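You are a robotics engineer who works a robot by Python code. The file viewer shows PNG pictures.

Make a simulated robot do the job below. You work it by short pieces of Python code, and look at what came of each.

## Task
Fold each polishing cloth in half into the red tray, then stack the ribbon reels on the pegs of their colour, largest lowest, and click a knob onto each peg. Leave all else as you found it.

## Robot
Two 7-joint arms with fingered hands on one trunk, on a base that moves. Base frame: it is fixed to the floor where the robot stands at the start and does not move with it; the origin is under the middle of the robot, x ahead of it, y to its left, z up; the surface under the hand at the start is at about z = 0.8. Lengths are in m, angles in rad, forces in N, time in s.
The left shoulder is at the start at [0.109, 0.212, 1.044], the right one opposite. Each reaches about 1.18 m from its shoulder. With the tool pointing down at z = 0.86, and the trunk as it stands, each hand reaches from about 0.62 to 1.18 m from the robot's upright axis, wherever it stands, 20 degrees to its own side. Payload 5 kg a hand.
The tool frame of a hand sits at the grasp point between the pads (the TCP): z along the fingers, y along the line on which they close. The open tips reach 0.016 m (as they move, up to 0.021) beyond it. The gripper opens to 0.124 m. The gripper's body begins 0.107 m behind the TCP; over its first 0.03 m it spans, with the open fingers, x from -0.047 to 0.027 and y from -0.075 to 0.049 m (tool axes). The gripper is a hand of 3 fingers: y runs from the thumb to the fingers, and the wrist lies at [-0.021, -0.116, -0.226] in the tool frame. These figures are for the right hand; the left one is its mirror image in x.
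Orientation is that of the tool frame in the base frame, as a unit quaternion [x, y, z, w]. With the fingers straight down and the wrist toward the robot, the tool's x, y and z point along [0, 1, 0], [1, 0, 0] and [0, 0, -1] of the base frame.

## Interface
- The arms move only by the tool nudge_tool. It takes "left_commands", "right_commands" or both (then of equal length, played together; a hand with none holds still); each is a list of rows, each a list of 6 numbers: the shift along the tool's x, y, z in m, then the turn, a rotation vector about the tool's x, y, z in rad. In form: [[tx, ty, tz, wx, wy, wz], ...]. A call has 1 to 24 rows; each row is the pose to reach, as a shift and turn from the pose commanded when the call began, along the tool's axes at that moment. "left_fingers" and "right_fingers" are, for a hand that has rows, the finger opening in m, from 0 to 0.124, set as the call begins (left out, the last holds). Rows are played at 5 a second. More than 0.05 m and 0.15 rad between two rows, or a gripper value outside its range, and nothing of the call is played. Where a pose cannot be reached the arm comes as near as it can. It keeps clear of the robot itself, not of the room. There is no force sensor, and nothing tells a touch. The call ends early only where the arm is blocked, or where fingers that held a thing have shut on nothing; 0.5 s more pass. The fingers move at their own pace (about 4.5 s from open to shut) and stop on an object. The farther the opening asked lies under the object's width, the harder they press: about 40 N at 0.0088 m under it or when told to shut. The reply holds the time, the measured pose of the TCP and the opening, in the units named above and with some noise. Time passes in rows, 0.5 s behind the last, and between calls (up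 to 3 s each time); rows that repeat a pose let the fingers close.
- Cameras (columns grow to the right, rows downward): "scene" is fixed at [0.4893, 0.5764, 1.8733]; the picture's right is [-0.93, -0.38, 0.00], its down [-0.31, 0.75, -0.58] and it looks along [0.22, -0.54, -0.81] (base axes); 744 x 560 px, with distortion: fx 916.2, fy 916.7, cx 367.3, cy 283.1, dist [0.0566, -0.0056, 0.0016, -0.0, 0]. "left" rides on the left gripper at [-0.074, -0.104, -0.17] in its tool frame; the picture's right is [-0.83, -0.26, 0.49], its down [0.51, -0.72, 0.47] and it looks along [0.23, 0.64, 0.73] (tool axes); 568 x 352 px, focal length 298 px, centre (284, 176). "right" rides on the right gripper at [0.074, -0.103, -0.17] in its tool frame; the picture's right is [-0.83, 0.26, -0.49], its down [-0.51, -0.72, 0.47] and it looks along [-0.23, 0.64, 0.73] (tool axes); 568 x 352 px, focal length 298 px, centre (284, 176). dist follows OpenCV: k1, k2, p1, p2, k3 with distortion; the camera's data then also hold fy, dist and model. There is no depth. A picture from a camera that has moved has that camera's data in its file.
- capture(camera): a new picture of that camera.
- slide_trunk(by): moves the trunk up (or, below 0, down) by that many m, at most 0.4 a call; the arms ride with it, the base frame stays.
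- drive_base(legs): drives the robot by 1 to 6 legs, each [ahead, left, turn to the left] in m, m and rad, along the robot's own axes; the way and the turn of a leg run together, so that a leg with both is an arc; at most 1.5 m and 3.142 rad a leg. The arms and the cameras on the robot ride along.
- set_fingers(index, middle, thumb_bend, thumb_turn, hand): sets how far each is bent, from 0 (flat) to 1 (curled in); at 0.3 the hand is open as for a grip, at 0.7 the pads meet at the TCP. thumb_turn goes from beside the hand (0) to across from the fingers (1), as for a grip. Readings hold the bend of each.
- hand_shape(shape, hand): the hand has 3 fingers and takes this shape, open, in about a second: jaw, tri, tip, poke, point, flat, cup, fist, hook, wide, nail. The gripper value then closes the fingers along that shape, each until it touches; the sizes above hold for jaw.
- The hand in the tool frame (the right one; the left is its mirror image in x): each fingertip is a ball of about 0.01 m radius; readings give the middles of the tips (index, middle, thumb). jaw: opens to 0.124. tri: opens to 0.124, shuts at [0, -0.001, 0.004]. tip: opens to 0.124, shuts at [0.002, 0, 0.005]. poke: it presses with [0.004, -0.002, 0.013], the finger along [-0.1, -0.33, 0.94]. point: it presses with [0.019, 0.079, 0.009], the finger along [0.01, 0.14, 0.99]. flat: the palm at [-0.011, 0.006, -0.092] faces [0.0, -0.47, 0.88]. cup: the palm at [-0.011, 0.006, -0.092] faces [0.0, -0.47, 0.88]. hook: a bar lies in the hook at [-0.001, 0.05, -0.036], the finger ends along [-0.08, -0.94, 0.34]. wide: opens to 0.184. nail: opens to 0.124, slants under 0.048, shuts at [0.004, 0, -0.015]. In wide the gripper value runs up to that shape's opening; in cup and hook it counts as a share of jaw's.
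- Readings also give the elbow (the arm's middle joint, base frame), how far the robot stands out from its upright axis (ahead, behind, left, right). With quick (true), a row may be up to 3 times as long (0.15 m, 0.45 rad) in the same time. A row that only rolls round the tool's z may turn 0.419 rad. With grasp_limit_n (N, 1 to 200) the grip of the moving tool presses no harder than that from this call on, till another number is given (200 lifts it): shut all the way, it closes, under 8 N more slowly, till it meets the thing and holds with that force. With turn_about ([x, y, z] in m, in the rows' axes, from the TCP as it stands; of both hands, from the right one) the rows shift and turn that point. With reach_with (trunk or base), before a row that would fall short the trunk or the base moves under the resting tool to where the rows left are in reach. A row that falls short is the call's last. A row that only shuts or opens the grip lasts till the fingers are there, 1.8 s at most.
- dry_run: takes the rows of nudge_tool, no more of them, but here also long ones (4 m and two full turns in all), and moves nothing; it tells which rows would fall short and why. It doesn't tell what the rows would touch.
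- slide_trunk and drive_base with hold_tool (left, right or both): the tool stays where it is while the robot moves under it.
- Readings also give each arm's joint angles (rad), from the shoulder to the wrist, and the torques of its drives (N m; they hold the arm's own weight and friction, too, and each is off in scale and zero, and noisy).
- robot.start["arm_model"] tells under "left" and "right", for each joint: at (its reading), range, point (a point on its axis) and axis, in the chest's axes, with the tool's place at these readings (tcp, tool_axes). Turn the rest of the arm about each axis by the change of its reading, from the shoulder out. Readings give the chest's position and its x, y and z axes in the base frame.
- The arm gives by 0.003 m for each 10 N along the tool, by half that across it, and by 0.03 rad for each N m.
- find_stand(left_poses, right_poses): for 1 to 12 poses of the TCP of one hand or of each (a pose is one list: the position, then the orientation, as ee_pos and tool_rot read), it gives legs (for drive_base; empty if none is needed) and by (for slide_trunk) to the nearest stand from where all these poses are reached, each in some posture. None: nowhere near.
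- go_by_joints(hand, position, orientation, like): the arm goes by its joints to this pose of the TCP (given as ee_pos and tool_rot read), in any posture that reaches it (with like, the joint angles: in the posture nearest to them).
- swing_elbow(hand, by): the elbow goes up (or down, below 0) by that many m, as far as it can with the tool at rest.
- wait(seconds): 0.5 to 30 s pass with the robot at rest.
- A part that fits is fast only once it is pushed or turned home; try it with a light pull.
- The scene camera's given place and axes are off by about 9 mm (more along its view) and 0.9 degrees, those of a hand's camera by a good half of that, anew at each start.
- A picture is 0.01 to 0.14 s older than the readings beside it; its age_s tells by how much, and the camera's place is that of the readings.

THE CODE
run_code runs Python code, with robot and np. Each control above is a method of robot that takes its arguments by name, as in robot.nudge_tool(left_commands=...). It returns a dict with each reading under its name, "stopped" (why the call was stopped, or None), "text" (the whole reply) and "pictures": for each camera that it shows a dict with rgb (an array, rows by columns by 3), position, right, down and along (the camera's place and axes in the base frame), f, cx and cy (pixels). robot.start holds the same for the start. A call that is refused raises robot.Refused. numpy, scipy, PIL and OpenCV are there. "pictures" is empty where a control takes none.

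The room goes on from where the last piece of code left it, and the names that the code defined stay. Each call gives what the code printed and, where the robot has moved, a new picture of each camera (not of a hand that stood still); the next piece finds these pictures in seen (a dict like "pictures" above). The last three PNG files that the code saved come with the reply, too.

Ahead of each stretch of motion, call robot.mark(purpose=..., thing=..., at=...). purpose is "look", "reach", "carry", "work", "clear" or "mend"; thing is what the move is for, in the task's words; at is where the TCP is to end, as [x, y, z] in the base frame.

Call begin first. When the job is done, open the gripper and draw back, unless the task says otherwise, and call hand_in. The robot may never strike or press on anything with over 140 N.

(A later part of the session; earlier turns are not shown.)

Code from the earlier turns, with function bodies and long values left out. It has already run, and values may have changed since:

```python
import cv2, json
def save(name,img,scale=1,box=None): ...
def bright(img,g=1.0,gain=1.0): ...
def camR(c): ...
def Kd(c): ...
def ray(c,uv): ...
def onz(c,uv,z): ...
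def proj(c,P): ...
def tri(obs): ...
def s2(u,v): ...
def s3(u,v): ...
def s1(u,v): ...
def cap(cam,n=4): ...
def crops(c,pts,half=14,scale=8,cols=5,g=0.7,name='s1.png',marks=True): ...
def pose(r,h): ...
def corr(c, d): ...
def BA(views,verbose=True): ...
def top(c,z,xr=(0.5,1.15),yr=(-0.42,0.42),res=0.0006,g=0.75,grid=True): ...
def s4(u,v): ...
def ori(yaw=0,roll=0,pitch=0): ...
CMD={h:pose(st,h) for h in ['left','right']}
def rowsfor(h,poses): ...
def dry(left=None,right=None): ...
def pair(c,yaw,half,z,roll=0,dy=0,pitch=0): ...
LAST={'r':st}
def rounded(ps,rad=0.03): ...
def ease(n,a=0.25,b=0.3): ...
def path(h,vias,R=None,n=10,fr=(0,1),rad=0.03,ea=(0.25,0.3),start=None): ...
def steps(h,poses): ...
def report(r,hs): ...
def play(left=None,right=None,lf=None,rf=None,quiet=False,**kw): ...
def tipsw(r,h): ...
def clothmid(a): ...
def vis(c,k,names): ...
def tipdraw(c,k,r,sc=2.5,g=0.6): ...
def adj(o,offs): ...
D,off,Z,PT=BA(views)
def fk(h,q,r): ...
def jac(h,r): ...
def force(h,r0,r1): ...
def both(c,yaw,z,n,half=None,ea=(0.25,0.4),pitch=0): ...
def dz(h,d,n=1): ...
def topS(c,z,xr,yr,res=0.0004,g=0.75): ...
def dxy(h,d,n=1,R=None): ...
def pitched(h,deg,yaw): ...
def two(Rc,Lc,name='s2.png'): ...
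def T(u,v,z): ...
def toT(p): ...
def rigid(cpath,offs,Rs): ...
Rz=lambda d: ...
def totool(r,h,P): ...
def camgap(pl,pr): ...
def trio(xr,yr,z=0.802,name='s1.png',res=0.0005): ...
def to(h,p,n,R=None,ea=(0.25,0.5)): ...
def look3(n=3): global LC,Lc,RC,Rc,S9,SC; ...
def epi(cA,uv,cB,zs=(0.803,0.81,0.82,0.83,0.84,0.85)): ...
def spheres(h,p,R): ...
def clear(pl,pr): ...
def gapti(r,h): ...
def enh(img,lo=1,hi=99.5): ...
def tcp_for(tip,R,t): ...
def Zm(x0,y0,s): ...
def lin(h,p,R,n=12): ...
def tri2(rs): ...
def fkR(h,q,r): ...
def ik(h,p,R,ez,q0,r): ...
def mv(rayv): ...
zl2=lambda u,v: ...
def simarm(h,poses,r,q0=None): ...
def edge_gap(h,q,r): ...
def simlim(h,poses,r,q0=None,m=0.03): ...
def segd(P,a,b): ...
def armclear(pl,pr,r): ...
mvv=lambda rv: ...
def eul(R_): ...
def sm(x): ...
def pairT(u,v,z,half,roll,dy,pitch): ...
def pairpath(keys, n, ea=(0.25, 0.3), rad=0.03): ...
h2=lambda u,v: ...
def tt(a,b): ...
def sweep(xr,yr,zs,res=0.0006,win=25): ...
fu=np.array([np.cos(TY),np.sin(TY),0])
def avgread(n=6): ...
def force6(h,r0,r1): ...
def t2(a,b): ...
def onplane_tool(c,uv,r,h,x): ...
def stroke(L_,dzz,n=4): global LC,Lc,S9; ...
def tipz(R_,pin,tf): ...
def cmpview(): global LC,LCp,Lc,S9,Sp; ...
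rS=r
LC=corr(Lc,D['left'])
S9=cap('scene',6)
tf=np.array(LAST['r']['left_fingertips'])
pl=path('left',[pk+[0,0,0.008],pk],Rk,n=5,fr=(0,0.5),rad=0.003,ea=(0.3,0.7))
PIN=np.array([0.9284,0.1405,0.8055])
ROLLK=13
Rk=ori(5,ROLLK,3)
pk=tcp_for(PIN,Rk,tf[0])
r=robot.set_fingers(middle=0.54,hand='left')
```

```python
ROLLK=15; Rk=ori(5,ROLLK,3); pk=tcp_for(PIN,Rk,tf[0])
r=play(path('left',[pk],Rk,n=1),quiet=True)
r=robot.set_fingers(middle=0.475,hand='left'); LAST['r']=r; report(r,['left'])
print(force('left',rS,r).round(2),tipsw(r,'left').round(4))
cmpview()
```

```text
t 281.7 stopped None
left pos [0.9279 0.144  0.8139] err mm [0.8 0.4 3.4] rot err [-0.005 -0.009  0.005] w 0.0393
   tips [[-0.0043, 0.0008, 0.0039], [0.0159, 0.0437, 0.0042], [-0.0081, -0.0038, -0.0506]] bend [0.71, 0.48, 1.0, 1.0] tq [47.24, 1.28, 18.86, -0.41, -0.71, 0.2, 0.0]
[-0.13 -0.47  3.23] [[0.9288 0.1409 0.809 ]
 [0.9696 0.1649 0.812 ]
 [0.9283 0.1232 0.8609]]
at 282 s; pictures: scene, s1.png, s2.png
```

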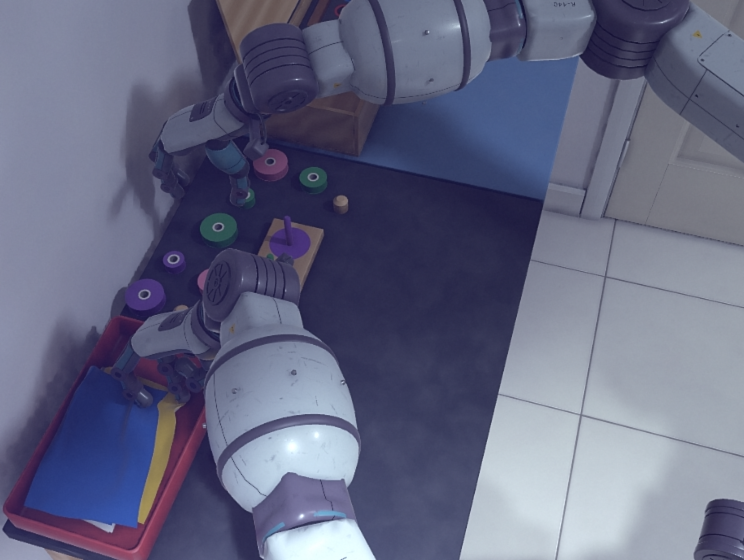

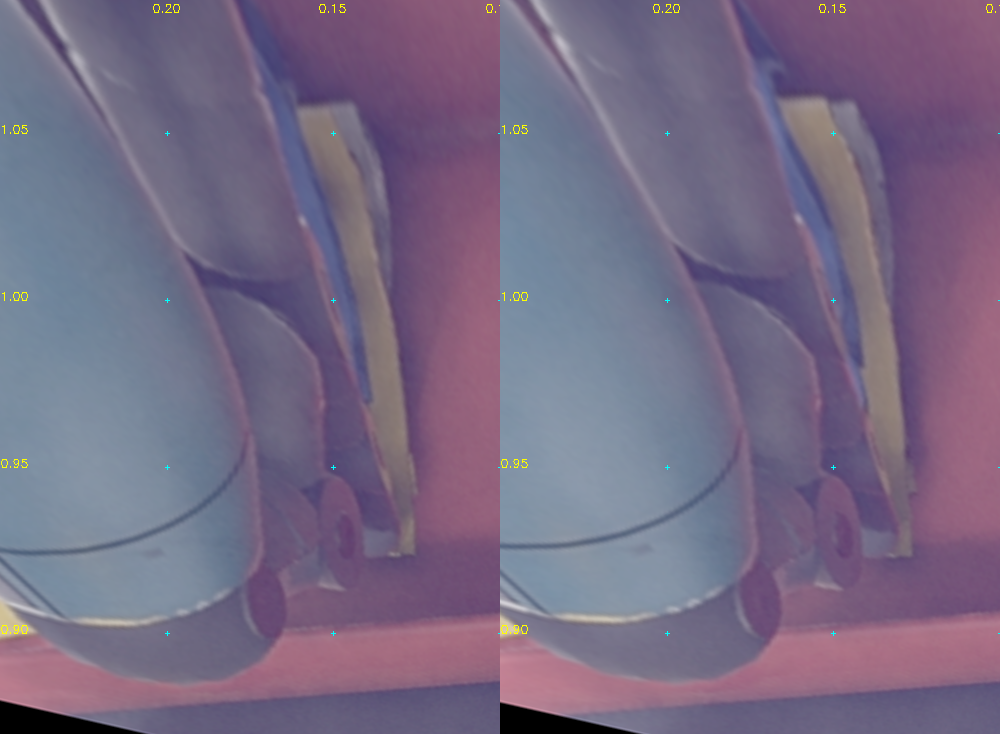

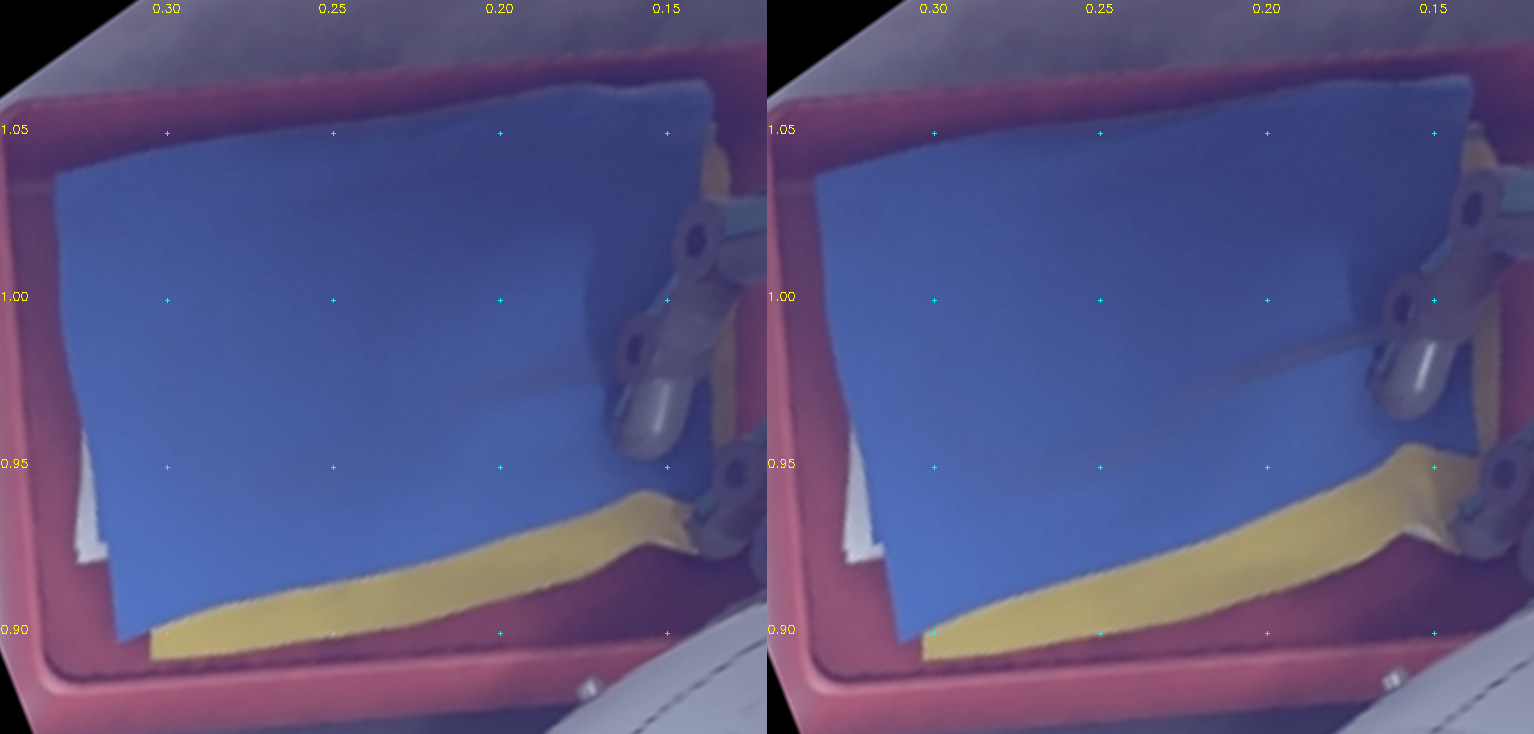

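```python
p,R_=CMD['left']
Rk=ori(5,13,8); PIN=np.array([0.902,0.270,0.835]); pk=tcp_for(PIN,Rk,tf[0])
pl=path('left',[p+[0,0,0.038],pk+[0,-0.02,0.008],pk],Rk,n=9,fr=(0.2,1),rad=0.015,ea=(0.3,0.35))
print(steps('left',pl),clear(pl,[CMD['right']]*9))
robot.mark(purpose='reach',thing='blue polishing cloth',at=list(map(float,pk-[0,0,0.026])))
r=play(pl,quiet=True)
r=robot.set_fingers(middle=0.67,hand='left'); LAST['r']=r; report(r,['left']); rS=r
Lc=cap('left',8); LC=corr(Lc,D['left']); S9=cap('scene',6)
im1=top(LC,0.806,(0.87,1.09),(0.10,0.35),0.0003,0.5); im2=topS(S9,0.806,(0.87,1.09),(0.10,0.35),0.0003)
for im in (im1,im2):
    for w in tipsw(r,'left')[:2]: cv2.circle(im,(int((0.35-w[1])/0.0003),int((1.09-w[0])/0.0003)),5,(255,0,0),1)
save('s1.png',np.hstack([im1,im2]))
save('s2.png',bright(Lc['rgb'],0.5),2.5)
```

```text
(np.float64(0.026600205856573186), 0.018813473819249263) (np.float64(0.0955), 2, 0, 0)
t 285.0 stopped None
left pos [0.9022 0.274  0.84  ] err mm [1.1 0.7 0.1] rot err [ 0.    -0.006  0.002] w 0.0393
   tips [[-0.0043, 0.0008, 0.0039], [0.0152, 0.0156, 0.005], [-0.0088, -0.0036, -0.0493]] bend [0.71, 0.67, 1.0, 1.0] tq [46.68, -1.62, 20.58, -0.52, -0.82, 0.47, 0.01]
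at 285 s; pictures: scene, left, s1.png, s2.png
```

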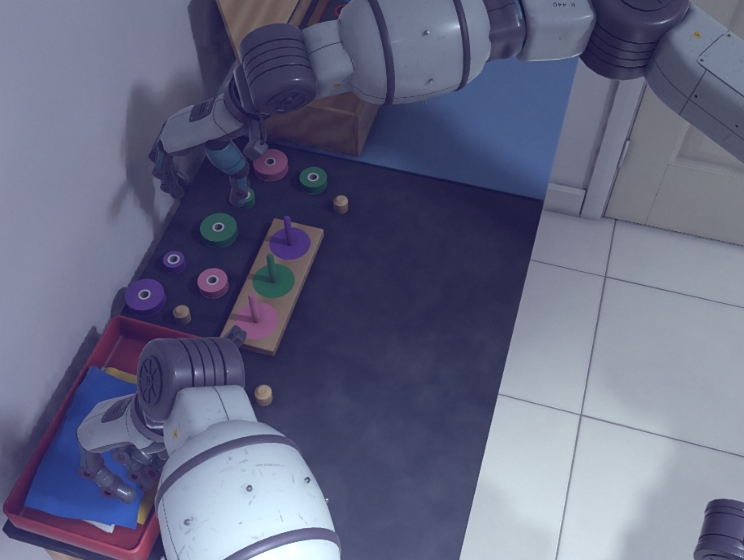

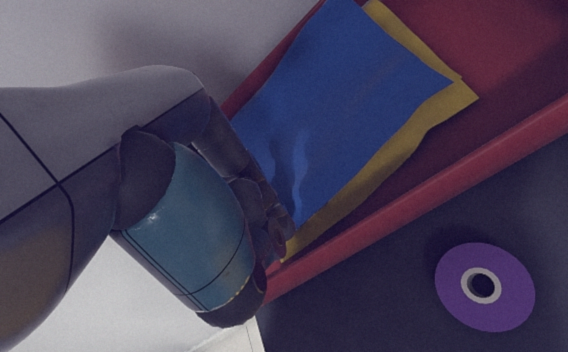

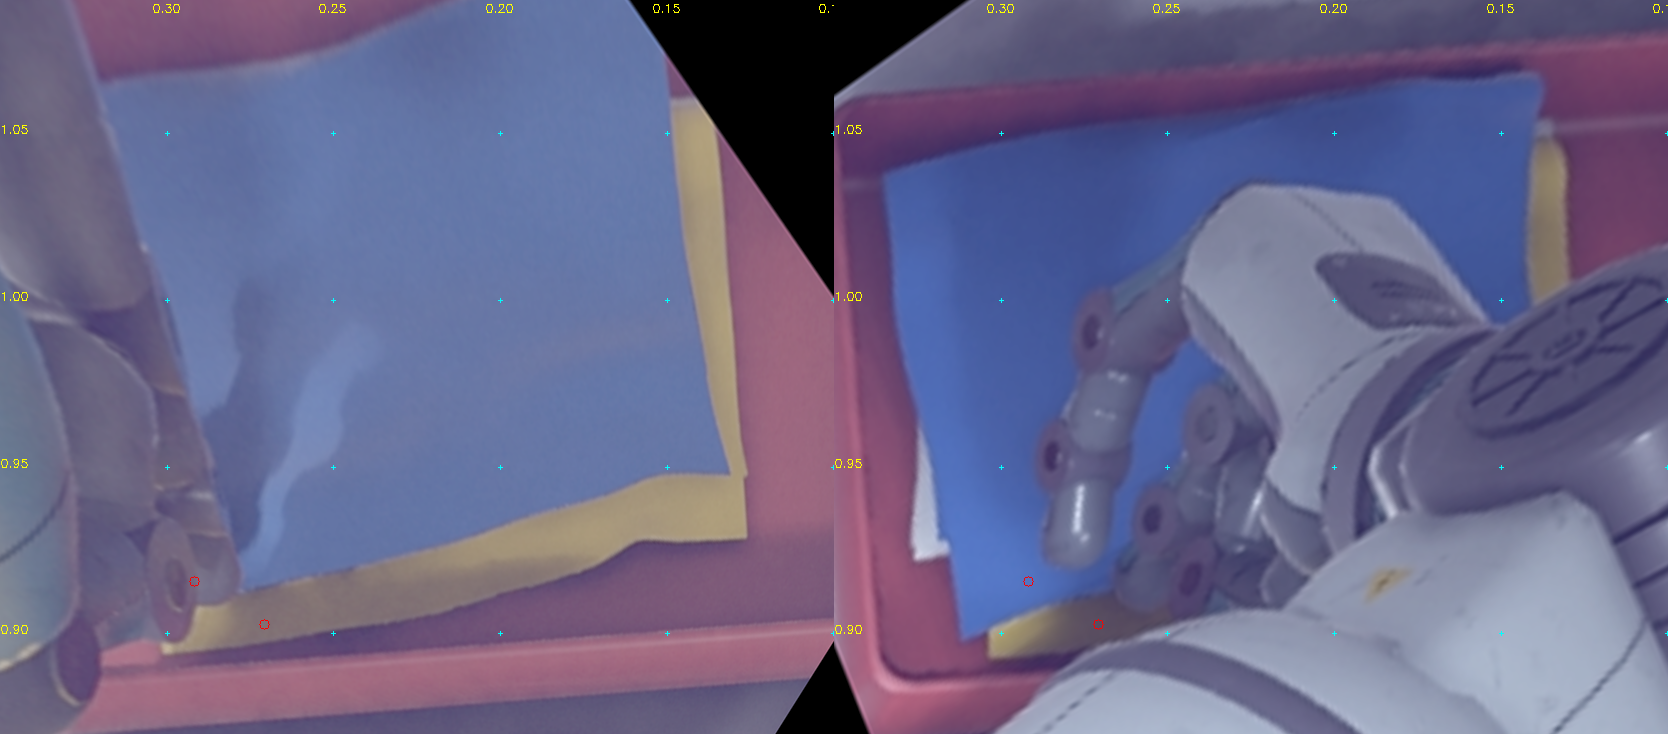

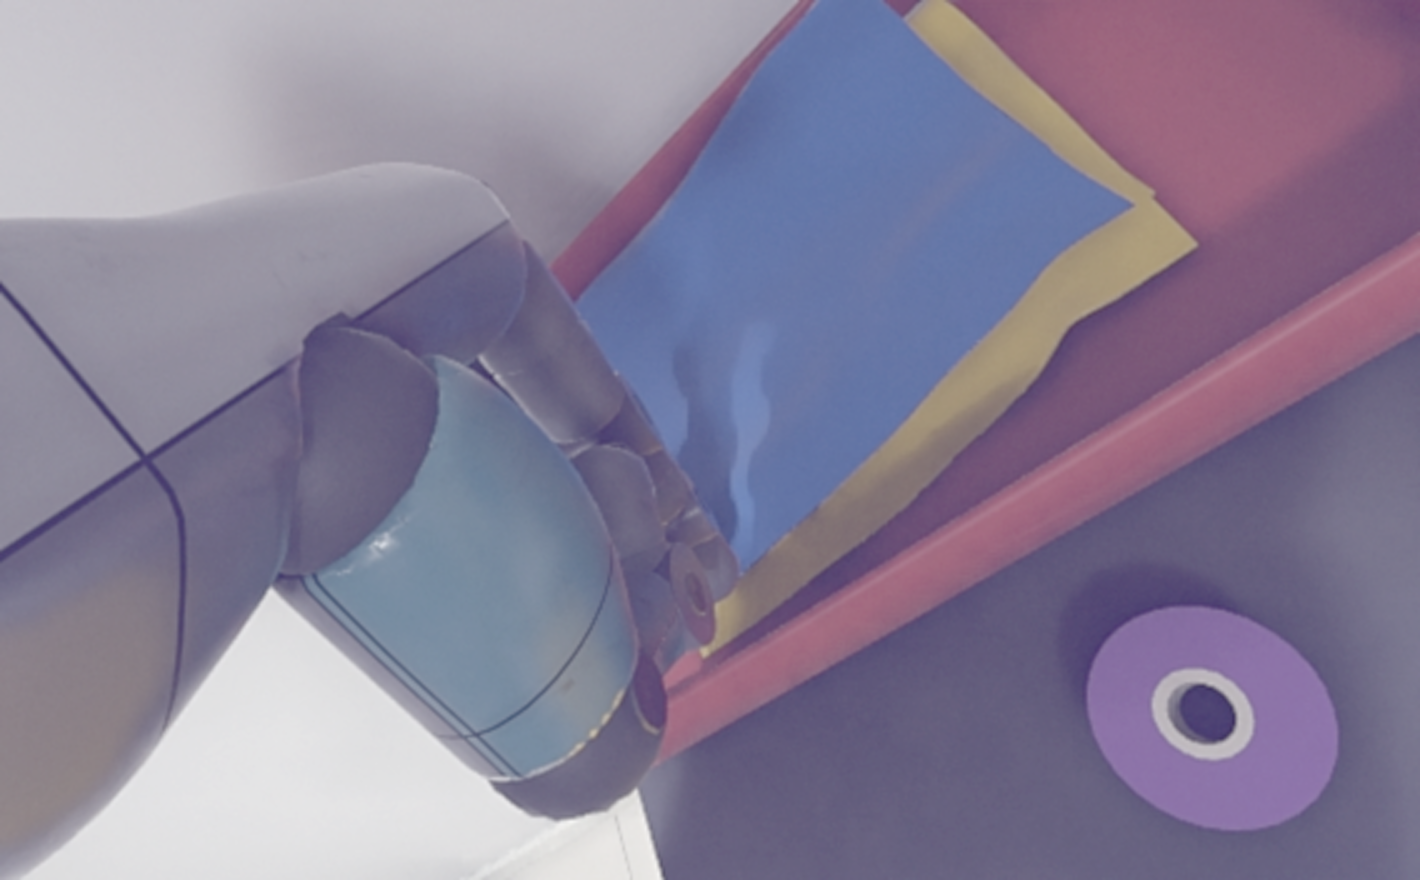

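```python
tf=np.array([[-0.0043,0.0008,0.0039],[0.016,0.0145,0.0042],[-0.0088,-0.0036,-0.0495]])
YK,PK=13,6
Rk=ori(YK,13,PK); PIN=np.array([0.9055,0.270,0.8055]); pk=tcp_for(PIN,Rk,tf[0])
print([(pk+Rk@t_).round(4) for t_ in tf])
pl=path('left',[pk+[0,0,0.012],pk],Rk,n=6,fr=(0,0.5),rad=0.004,ea=(0.3,0.7))
r=play(pl); print(force('left',rS,r).round(2),tipsw(r,'left').round(4))
LCp=cap('left',4); LCp=corr(LCp,D['left']); Sp=cap('scene',6)
robot.mark(purpose='work',thing='blue polishing cloth',at=list(map(float,pk)))
r=robot.set_fingers(middle=0.60,hand='left'); LAST['r']=r; report(r,['left'])
print(force('left',rS,r).round(2),tipsw(r,'left').round(4))
def cmpS():
    global S9,Sp
    S9=cap('scene',6)
    save('s2.png',np.hstack([topS(Sp,0.808,(0.87,1.09),(0.12,0.35),0.0003),topS(S9,0.808,(0.87,1.09),(0.12,0.35),0.0003)])); Sp=S9
cmpS()
```

```text
[array([0.9055, 0.27  , 0.8055]), array([0.9142, 0.2927, 0.8084]), array([0.9104, 0.2543, 0.8567])]
t 286.5 stopped None
left pos [0.9058 0.2733 0.8132] err mm [1.4 0.2 2.9] rot err [-0.001 -0.006  0.001] w 0.0389
   tips [[-0.0059, 0.0, 0.0043], [0.0161, 0.0143, 0.0052], [-0.0088, -0.0036, -0.0493]] bend [0.71, 0.67, 1.0, 1.0] tq [42.55, -1.29, 18.63, -0.02, -0.31, 0.39, -0.04]
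[0.34 0.03 4.74] [[0.9065 0.2685 0.8077]
 [0.9153 0.2931 0.8104]
 [0.9115 0.2545 0.8594]]
t 287.3 stopped None
left pos [0.9058 0.2732 0.8133] err mm [1.4 0.1 3. ] rot err [-0.001 -0.006  0.001] w 0.0389
   tips [[-0.0059, 0.0, 0.0043], [0.015, 0.024, 0.004], [-0.0088, -0.0036, -0.0493]] bend [0.71, 0.61, 1.0, 1.0] tq [43.27, -0.33, 18.92, -0.21, -0.46, 0.34, -0.04]
[ 0.36 -0.72  3.87] [[0.9065 0.2684 0.8078]
 [0.925  0.2941 0.8104]
 [0.9115 0.2544 0.8595]]
at 287 s; pictures: scene, left, s2.png
```

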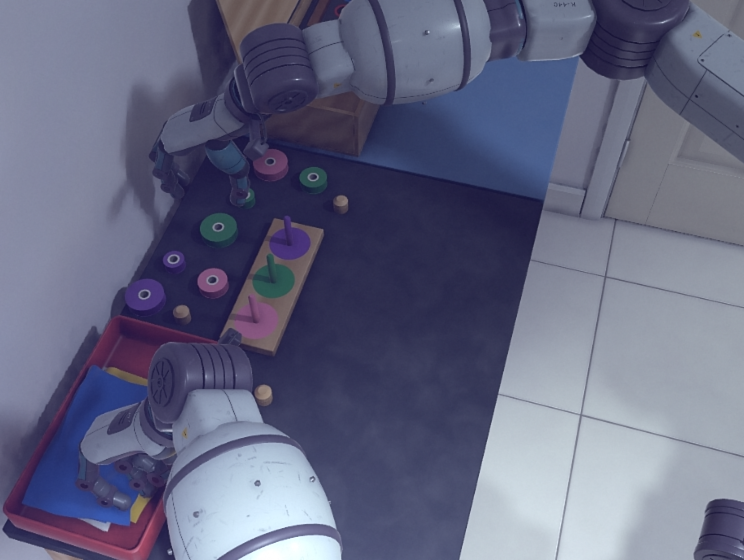

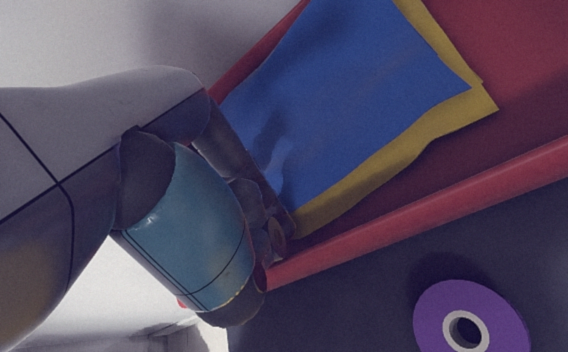

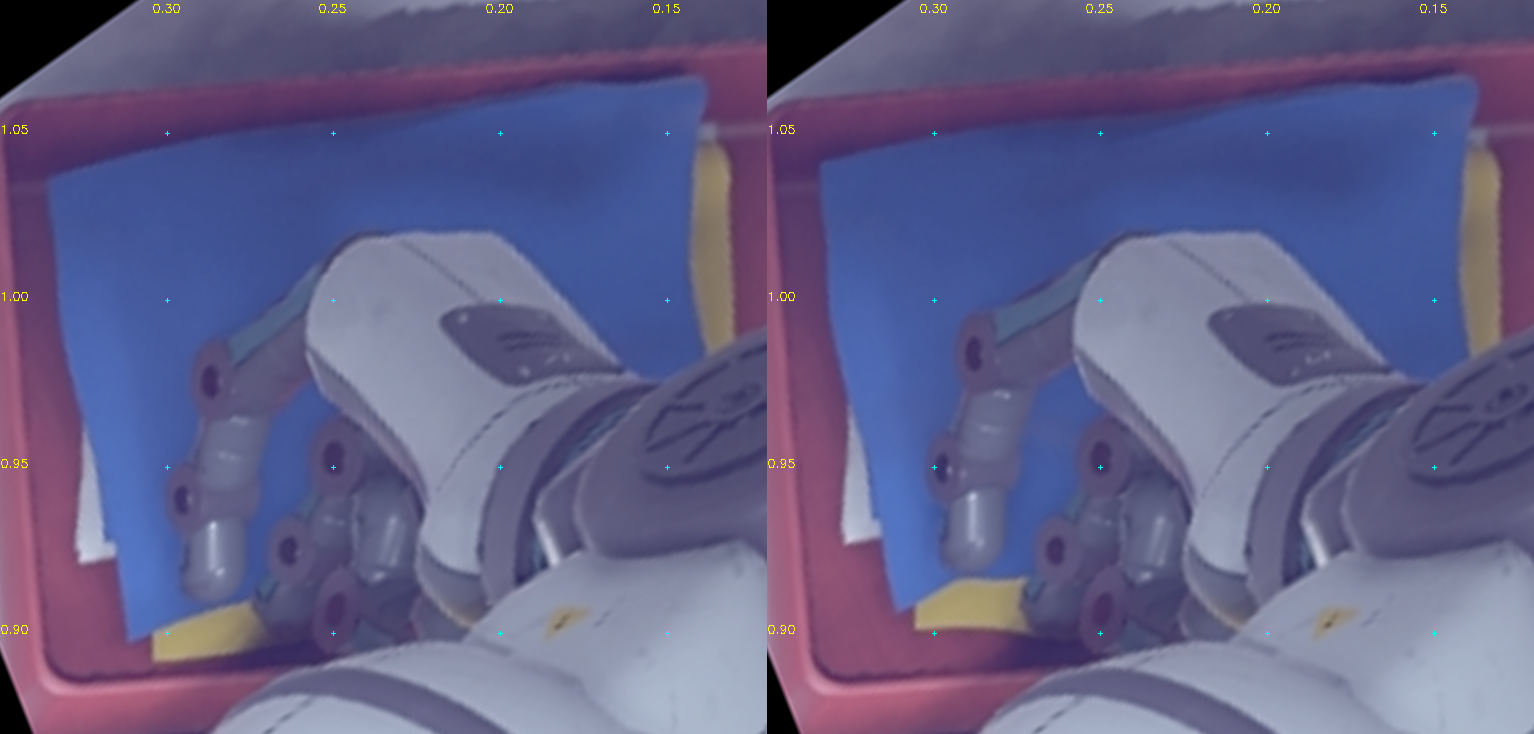

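```python
Rk=ori(YK,17.5,PK); PIN=np.array([0.9055,0.270,0.8050]); pk=tcp_for(PIN,Rk,tf[0])
r=play(path('left',[pk],Rk,n=1),quiet=True)
r=robot.set_fingers(middle=0.53,hand='left'); LAST['r']=r; report(r,['left'])
print(force('left',rS,r).round(2),tipsw(r,'left').round(4))
cmpS()
```

```text
t 288.7 stopped None
left pos [0.9062 0.2728 0.8134] err mm [1.7 0.1 3.3] rot err [-0.001 -0.008  0.003] w 0.0389
   tips [[-0.0059, 0.0, 0.0043], [0.016, 0.0355, 0.0046], [-0.0088, -0.0036, -0.0493]] bend [0.71, 0.54, 1.0, 1.0] tq [43.78, -0.07, 17.8, -0.61, -0.55, 0.03, 0.0]
[ 0.87 -1.78  3.75] [[0.9068 0.2685 0.8076]
 [0.9361 0.298  0.8105]
 [0.9127 0.2505 0.8579]]
at 289 s; pictures: scene, left, s2.png
```

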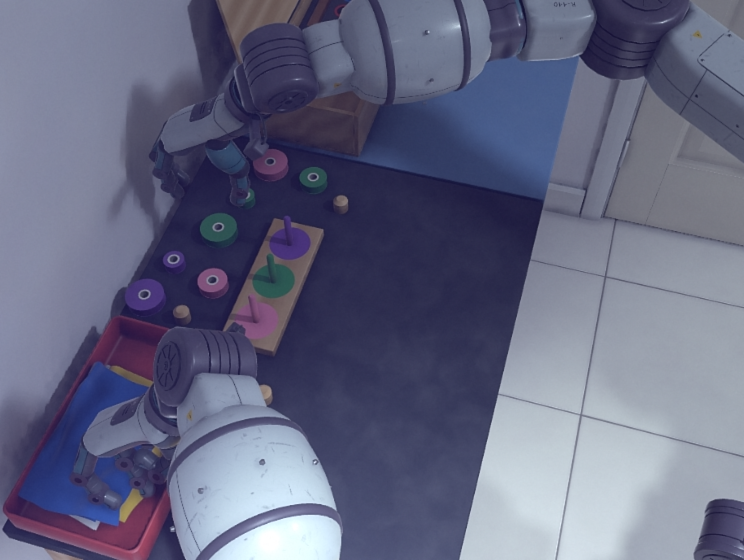

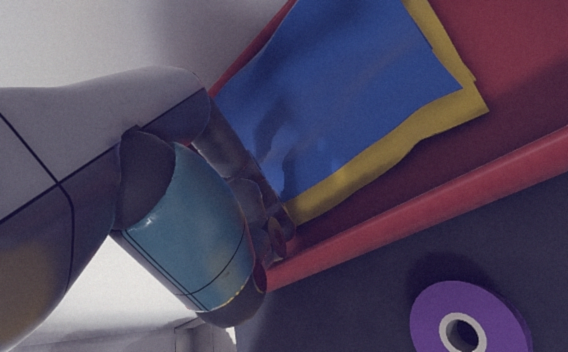

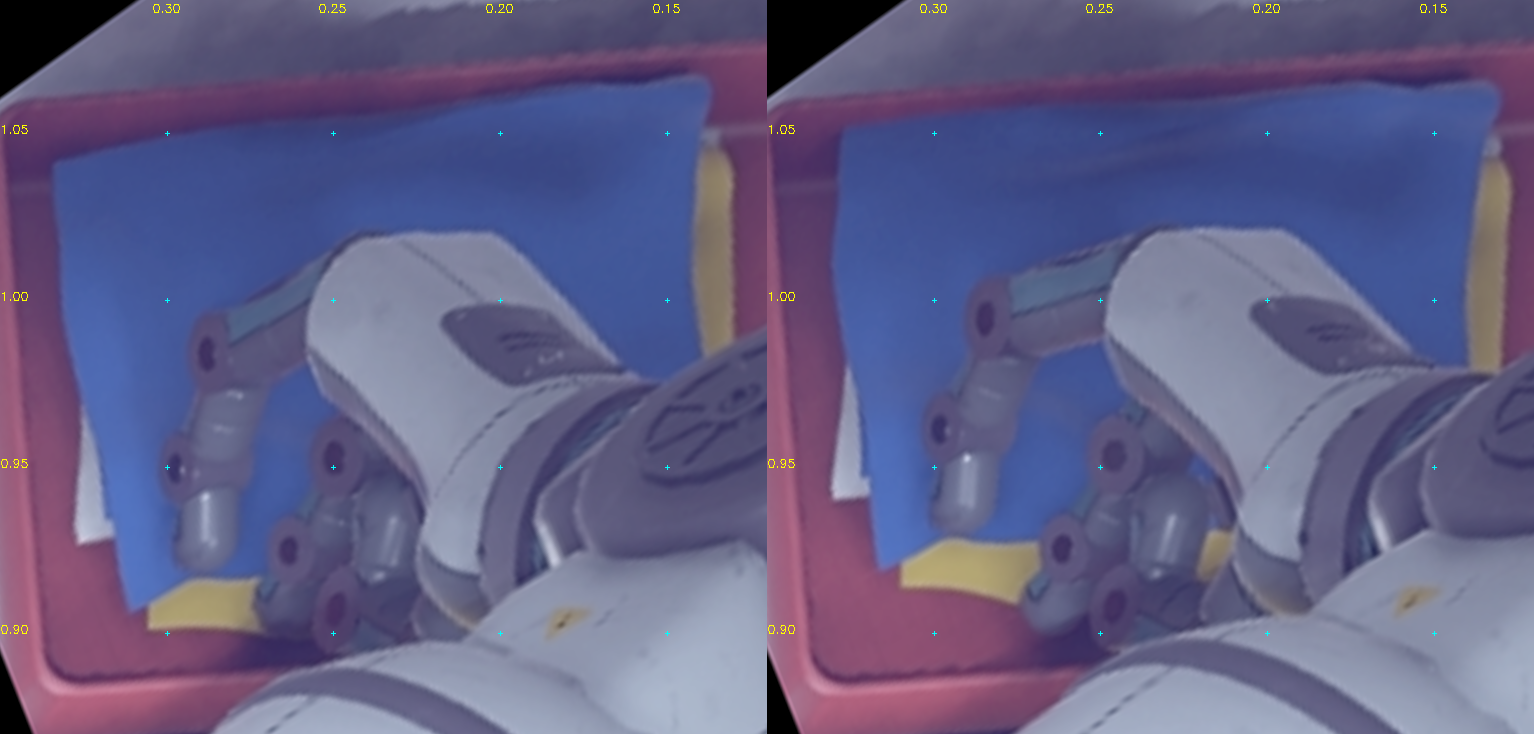

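```python
IPt=np.array([-0.008,-0.026,-0.040])
def rimgap(p,R_):
    w=p+R_@IPt; u=toT(w)[0]; return round(float(np.hypot(u+0.081,w[2]-0.846)),4)
tmid=np.array([0.016,0.0355,0.0046]); M0=np.array([0.9345,0.298,0.8090])
Ra=ori(YK,9,PK)
poses=[(tcp_for(M0+[0,0,0.0000],ori(YK,13,PK),tmid),ori(YK,13,PK)),(tcp_for(M0,Ra,tmid),Ra)]
poses+=[(tcp_for(M0-fu*a,Ra,tmid),Ra) for a in (0.003,0.007,0.011,0.013)]
print([rimgap(*q) for q in poses],[(q[0]+q[1]@tf[0]).round(4) for q in poses[1:2]])
Rk=ori(YK,16,PK); pk=tcp_for(np.array([0.913,0.270,0.822]),Rk,tf[0])
poses+=path('left',[poses[-1][0]+[0,0,0.012],pk],Rk,n=4,fr=(0.3,1),rad=0.006,start=poses[-1])
print(steps('left',poses))
robot.mark(purpose='mend',thing='blue polishing cloth',at=list(map(float,pk)))
r=play(poses,quiet=True)
r=robot.set_fingers(middle=0.675,hand='left'); LAST['r']=r; report(r,['left']); rS=r
Lc=cap('left',8); LC=corr(Lc,D['left']); S9=cap('scene',6); Sp=S9
im1=top(LC,0.806,(0.87,1.09),(0.10,0.35),0.0003,0.5); im2=topS(S9,0.806,(0.87,1.09),(0.10,0.35),0.0003)
for im in (im1,im2):
    for w in tipsw(r,'left')[:2]: cv2.circle(im,(int((0.35-w[1])/0.0003),int((1.09-w[0])/0.0003)),5,(255,0,0),1)
save('s1.png',np.hstack([im1,im2]))
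```

```text
[0.0115, 0.0128, 0.011, 0.0096, 0.0097, 0.0104] [array([0.9056, 0.2701, 0.8101])]
(np.float64(0.010009993420140618), 0.07853981633974486)
t 292.1 stopped None
left pos [0.9126 0.2736 0.8272] err mm [0.7 0.7 0.2] rot err [-0.001  0.001  0.002] w 0.0393
   tips [[-0.005, 0.0011, 0.004], [0.0154, 0.0131, 0.005], [-0.0088, -0.0036, -0.0493]] bend [0.71, 0.67, 1.0, 1.0] tq [48.11, -0.4, 20.74, -1.15, -1.01, 0.18, 0.02]
at 292 s; pictures: scene, left, s1.png
```

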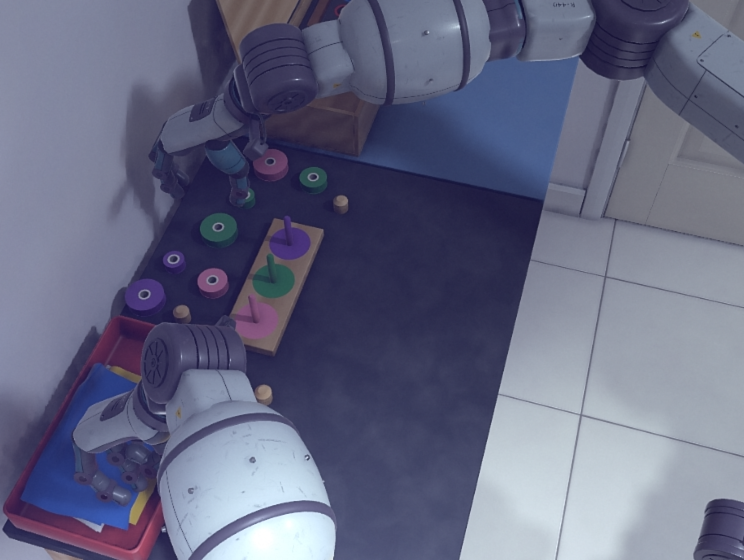

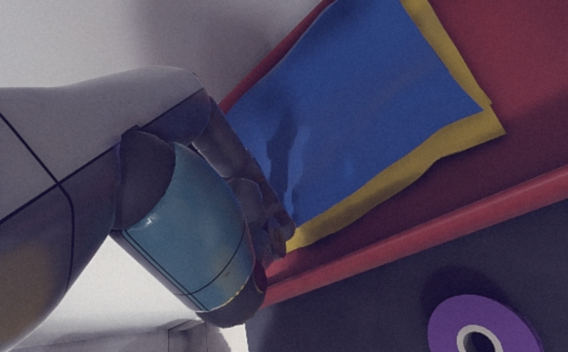

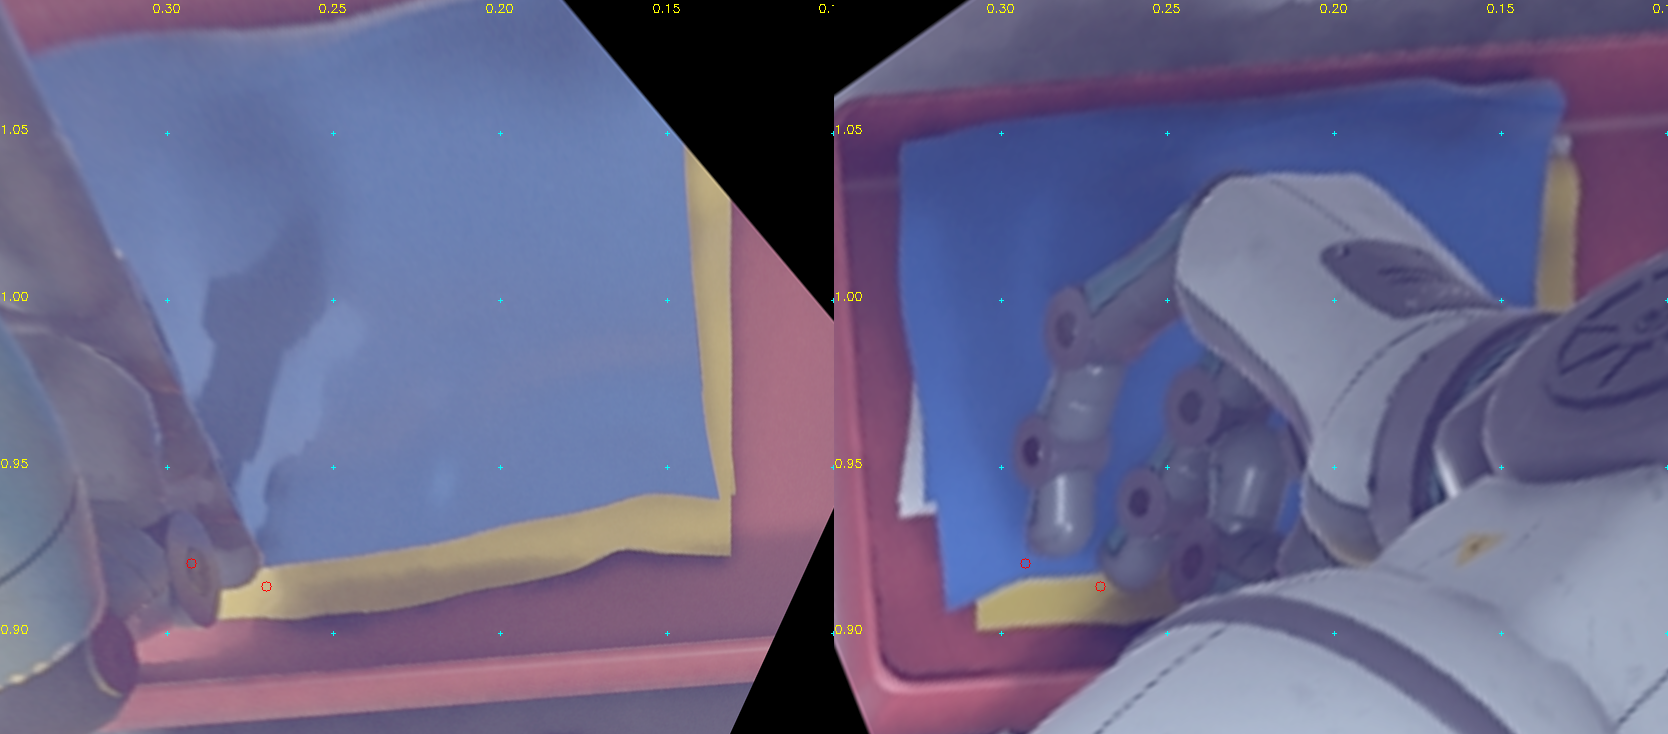

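```python
r=robot.set_fingers(index=0.635,middle=0.69,hand='left'); LAST['r']=r; report(r,['left'])
tf=np.array(r['left_fingertips'])
YK,PK=18,4
for ro_ in (-9,-12,-16):
    Rk=ori(YK,ro_,PK); pk=tcp_for(np.array([0.908,0.298,0.8077]),Rk,tf[1])
    print(ro_,[(pk+Rk@t_).round(4) for t_ in tf[:2]],rimgap(pk,Rk))
```

```text
t 293.4 stopped None
left pos [0.9126 0.2736 0.8272] err mm [0.7 0.7 0.2] rot err [-0.001  0.001  0.002] w 0.0446
   tips [[-0.0075, 0.0204, 0.0047], [0.016, 0.0108, 0.0058], [-0.0088, -0.0036, -0.0493]] bend [0.63, 0.69, 1.0, 1.0] tq [48.07, -1.3, 20.49, -0.96, -1.0, 0.26, -0.01]
-9 [array([0.9243, 0.279 , 0.8118]), array([0.908 , 0.298 , 0.8077])] 0.014
-12 [array([0.9243, 0.2792, 0.813 ]), array([0.908 , 0.298 , 0.8077])] 0.0146
-16 [array([0.9241, 0.2796, 0.8146]), array([0.908 , 0.298 , 0.8077])] 0.0151
at 293 s; pictures: scene, left
```

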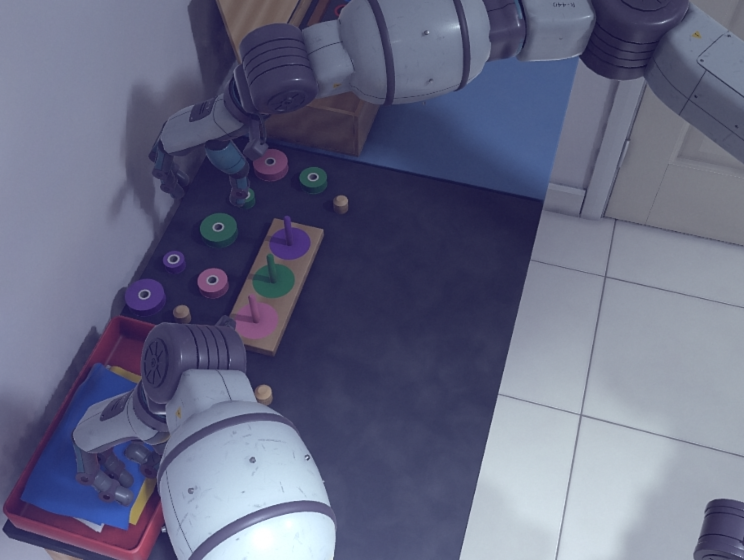

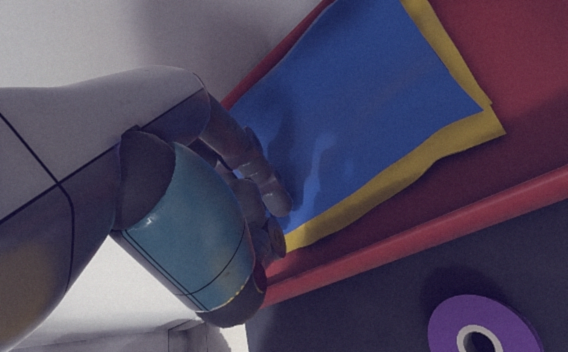

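```python
tfn=np.array([[-0.0078,0.0204,0.0047],[0.016,0.0108,0.005]])
ROLLK=-11; Rk=ori(YK,ROLLK,PK); PIN=np.array([0.9090,0.2965,0.8040]); pk=tcp_for(PIN,Rk,tfn[1])
pl=path('left',[pk+[0,0,0.017],pk],Rk,n=8,fr=(0,0.62),rad=0.004,ea=(0.25,0.6))
print(steps('left',pl),[rimgap(*q) for q in pl])
robot.mark(purpose='reach',thing='blue polishing cloth',at=list(map(float,pk)))
r=play(pl); print(tipsw(r,'left').round(4))
Lc=cap('left',6); LCp=corr(Lc,D['left']); Sp=cap('scene',6)
robot.mark(purpose='work',thing='blue polishing cloth',at=list(map(float,pk)))
r=robot.set_fingers(index=0.58,hand='left'); LAST['r']=r; report(r,['left']); print(tipsw(r,'left').round(4))
def cmp2():
    global Lc,LC,S9,LCp,Sp
    Lc=cap('left',6); LC=corr(Lc,D['left']); S9=cap('scene',6)
    save('s1.png',np.hstack([top(LCp,0.806,(0.87,1.09),(0.11,0.34),0.0003,0.5),top(LC,0.806,(0.87,1.09),(0.11,0.34),0.0003,0.5)]))
    save('s2.png',np.hstack([topS(Sp,0.806,(0.87,1.09),(0.12,0.35),0.0003),topS(S9,0.806,(0.87,1.09),(0.12,0.35),0.0003)]))
    LCp=LC; Sp=S9
cmp2()
```

```text
(np.float64(0.005092344975376333), 0.16296054828923967) [0.0258, 0.0261, 0.0245, 0.0195, 0.0156, 0.0129, 0.0113, 0.0107]
Traceback (most recent call last):
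  File "code185", line 6, in <module>
    r=play(pl); print(tipsw(r,'left').round(4))
  File "code7", line 42, in play
    r=robot.nudge_tool(**kw); LAST['r']=r
Refused: row 3 steps farther than a row can; nothing moved
at 293 s; pictures: scene
```

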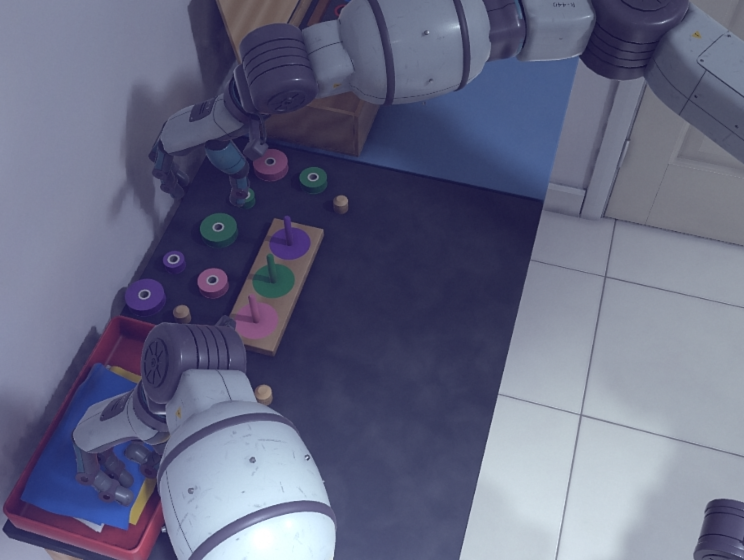

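```python
pl=path('left',[pk+[0,0,0.017],pk],Rk,n=10,fr=(0,0.65),rad=0.004,ea=(0.2,0.5))
print(steps('left',pl),[rimgap(*q) for q in pl],[round((q[0]+q[1]@tfn[1])[2],4) for q in pl])
robot.mark(purpose='reach',thing='blue polishing cloth',at=list(map(float,pk)))
r=play(pl); print(tipsw(r,'left').round(4))
Lc=cap('left',6); LCp=corr(Lc,D['left']); Sp=cap('scene',6)
robot.mark(purpose='work',thing='blue polishing cloth',at=list(map(float,pk)))
r=robot.set_fingers(index=0.58,hand='left'); LAST['r']=r; report(r,['left']); print(tipsw(r,'left').round(4))
def cmp2():
    global Lc,LC,S9,LCp,Sp
    Lc=cap('left',6); LC=corr(Lc,D['left']); S9=cap('scene',6)
    save('s1.png',np.hstack([top(LCp,0.806,(0.87,1.09),(0.11,0.34),0.0003,0.5),top(LC,0.806,(0.87,1.09),(0.11,0.34),0.0003,0.5)]))
    save('s2.png',np.hstack([topS(Sp,0.806,(0.87,1.09),(0.12,0.35),0.0003),topS(S9,0.806,(0.87,1.09),(0.12,0.35),0.0003)]))
    LCp=LC; Sp=S9
cmp2()
```

```text
(np.float64(0.00387820729655299), 0.11044740904977002) [0.0258, 0.0259, 0.0262, 0.0238, 0.0201, 0.0166, 0.0141, 0.0122, 0.0111, 0.0107] [np.float64(0.8253), np.float64(0.8247), np.float64(0.8239), np.float64(0.82), np.float64(0.8145), np.float64(0.8106), np.float64(0.8078), np.float64(0.8058), np.float64(0.8045), np.float64(0.804)]
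t 295.5 stopped None
left pos [0.9051 0.28   0.8156] err mm [1.5 0.6 2.9] rot err [ 0.002 -0.008  0.003] w 0.0452
   tips [[-0.0075, 0.0204, 0.0047], [0.0148, 0.0101, 0.0047], [-0.0088, -0.0036, -0.0493]] bend [0.63, 0.7, 1.0, 1.0] tq [39.71, 0.44, 19.73, 0.8, -0.35, 0.36, -0.08]
[[0.9268 0.2781 0.8112]
 [0.9102 0.2959 0.8076]
 [0.9043 0.2806 0.8658]]
t 296.4 stopped None
left pos [0.9049 0.2799 0.8157] err mm [1.3 0.5 3. ] rot err [ 0.002 -0.008  0.003] w 0.0488
   tips [[-0.008, 0.0284, 0.0047], [0.0148, 0.0101, 0.0047], [-0.0088, -0.0036, -0.0493]] bend [0.58, 0.7, 1.0, 1.0] tq [39.48, 1.35, 19.11, 0.88, -0.38, 0.44, -0.11]
[[0.9344 0.28   0.8109]
 [0.91   0.2958 0.8077]
 [0.9041 0.2805 0.8659]]
at 296 s; pictures: scene, left, s1.png, s2.png
```

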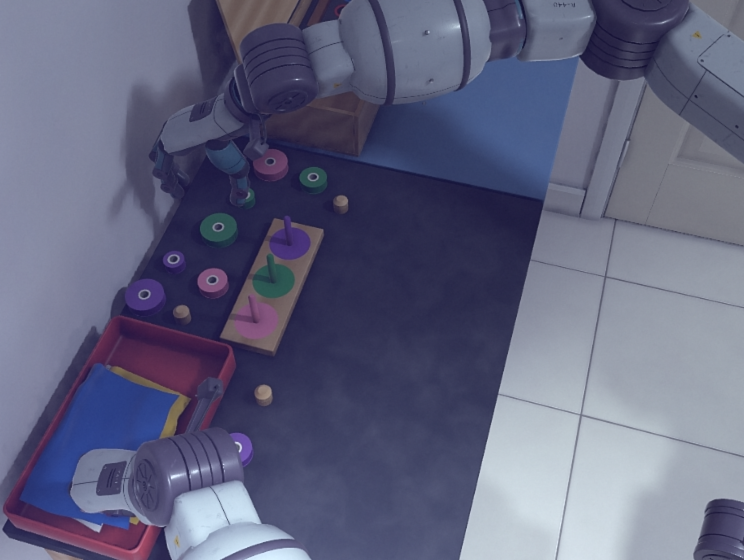

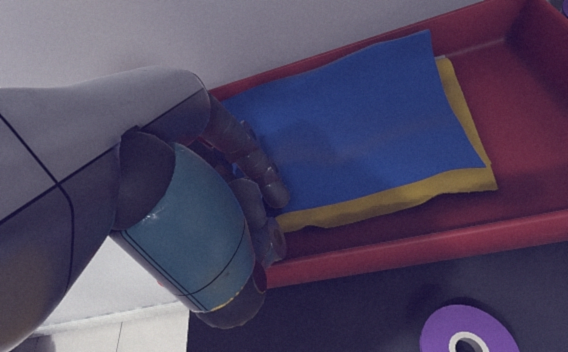

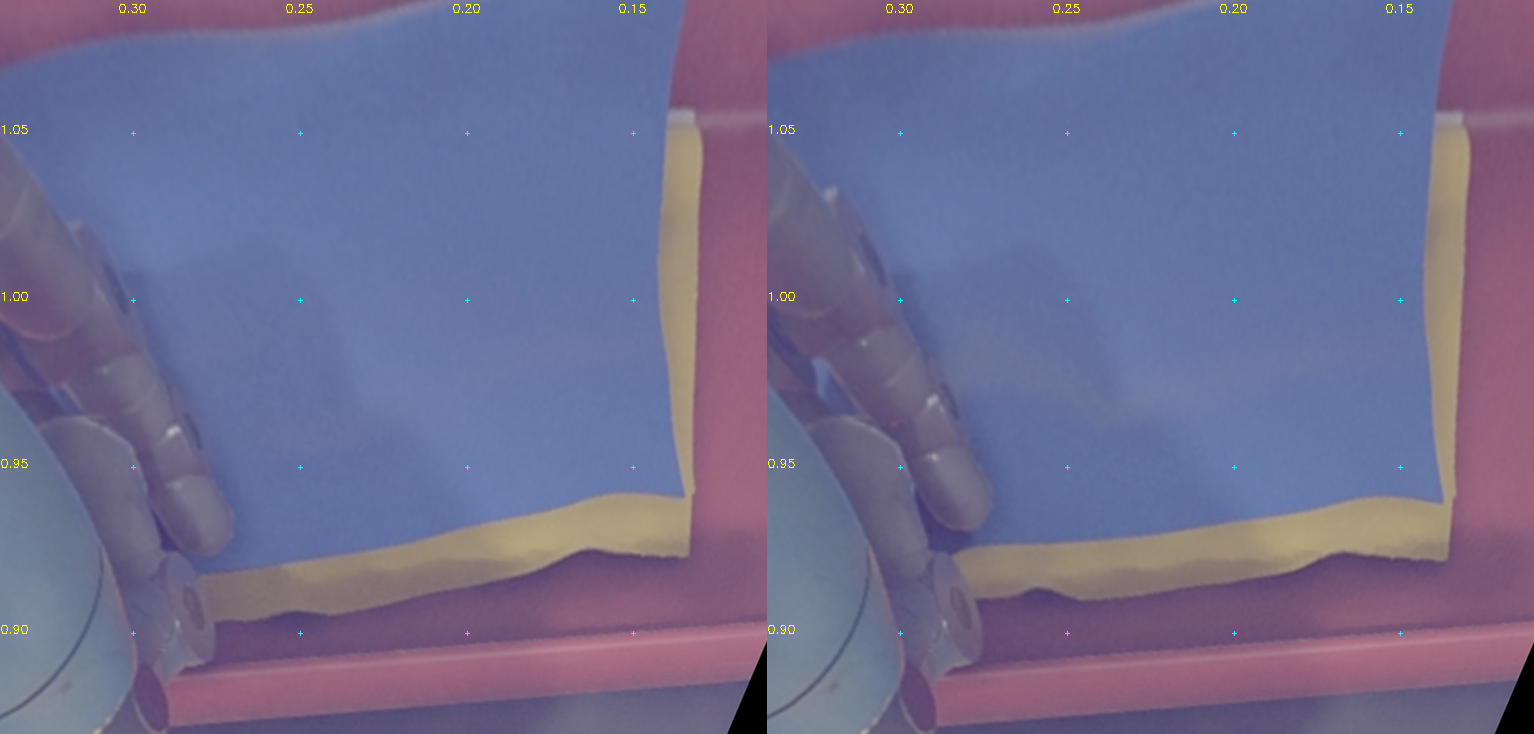

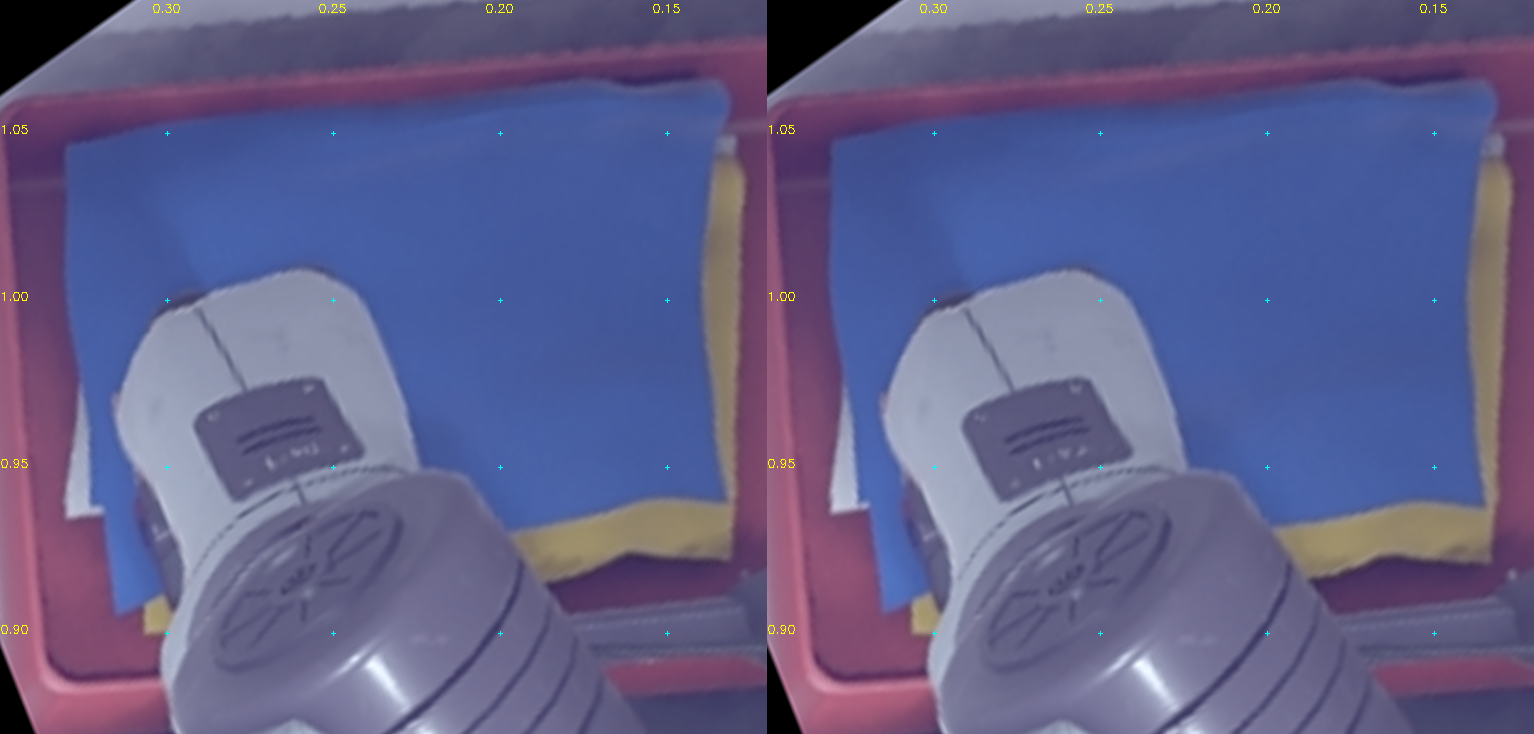

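```python
ROLLK=-13.5; Rk=ori(YK,ROLLK,PK); pk=tcp_for(PIN,Rk,tfn[1])
r=play(path('left',[pk],Rk,n=1),quiet=True)
r=robot.set_fingers(index=0.51,hand='left'); LAST['r']=r; report(r,['left']); print(tipsw(r,'left').round(4))
cmp2()
```

```text
t 297.9 stopped None
left pos [0.9043 0.2801 0.8167] err mm [0.8 0.3 3.4] rot err [-0.001 -0.008 -0.   ] w 0.0535
   tips [[-0.0083, 0.0367, 0.0049], [0.0152, 0.0106, 0.0042], [-0.0079, -0.0042, -0.0505]] bend [0.52, 0.7, 1.0, 1.0] tq [39.08, 1.14, 19.75, 1.37, -0.46, 0.64, -0.11]
[[0.9419 0.282  0.8117]
 [0.9099 0.2962 0.8084]
 [0.902  0.2839 0.8678]]
at 298 s; pictures: scene, left, s1.png, s2.png
```

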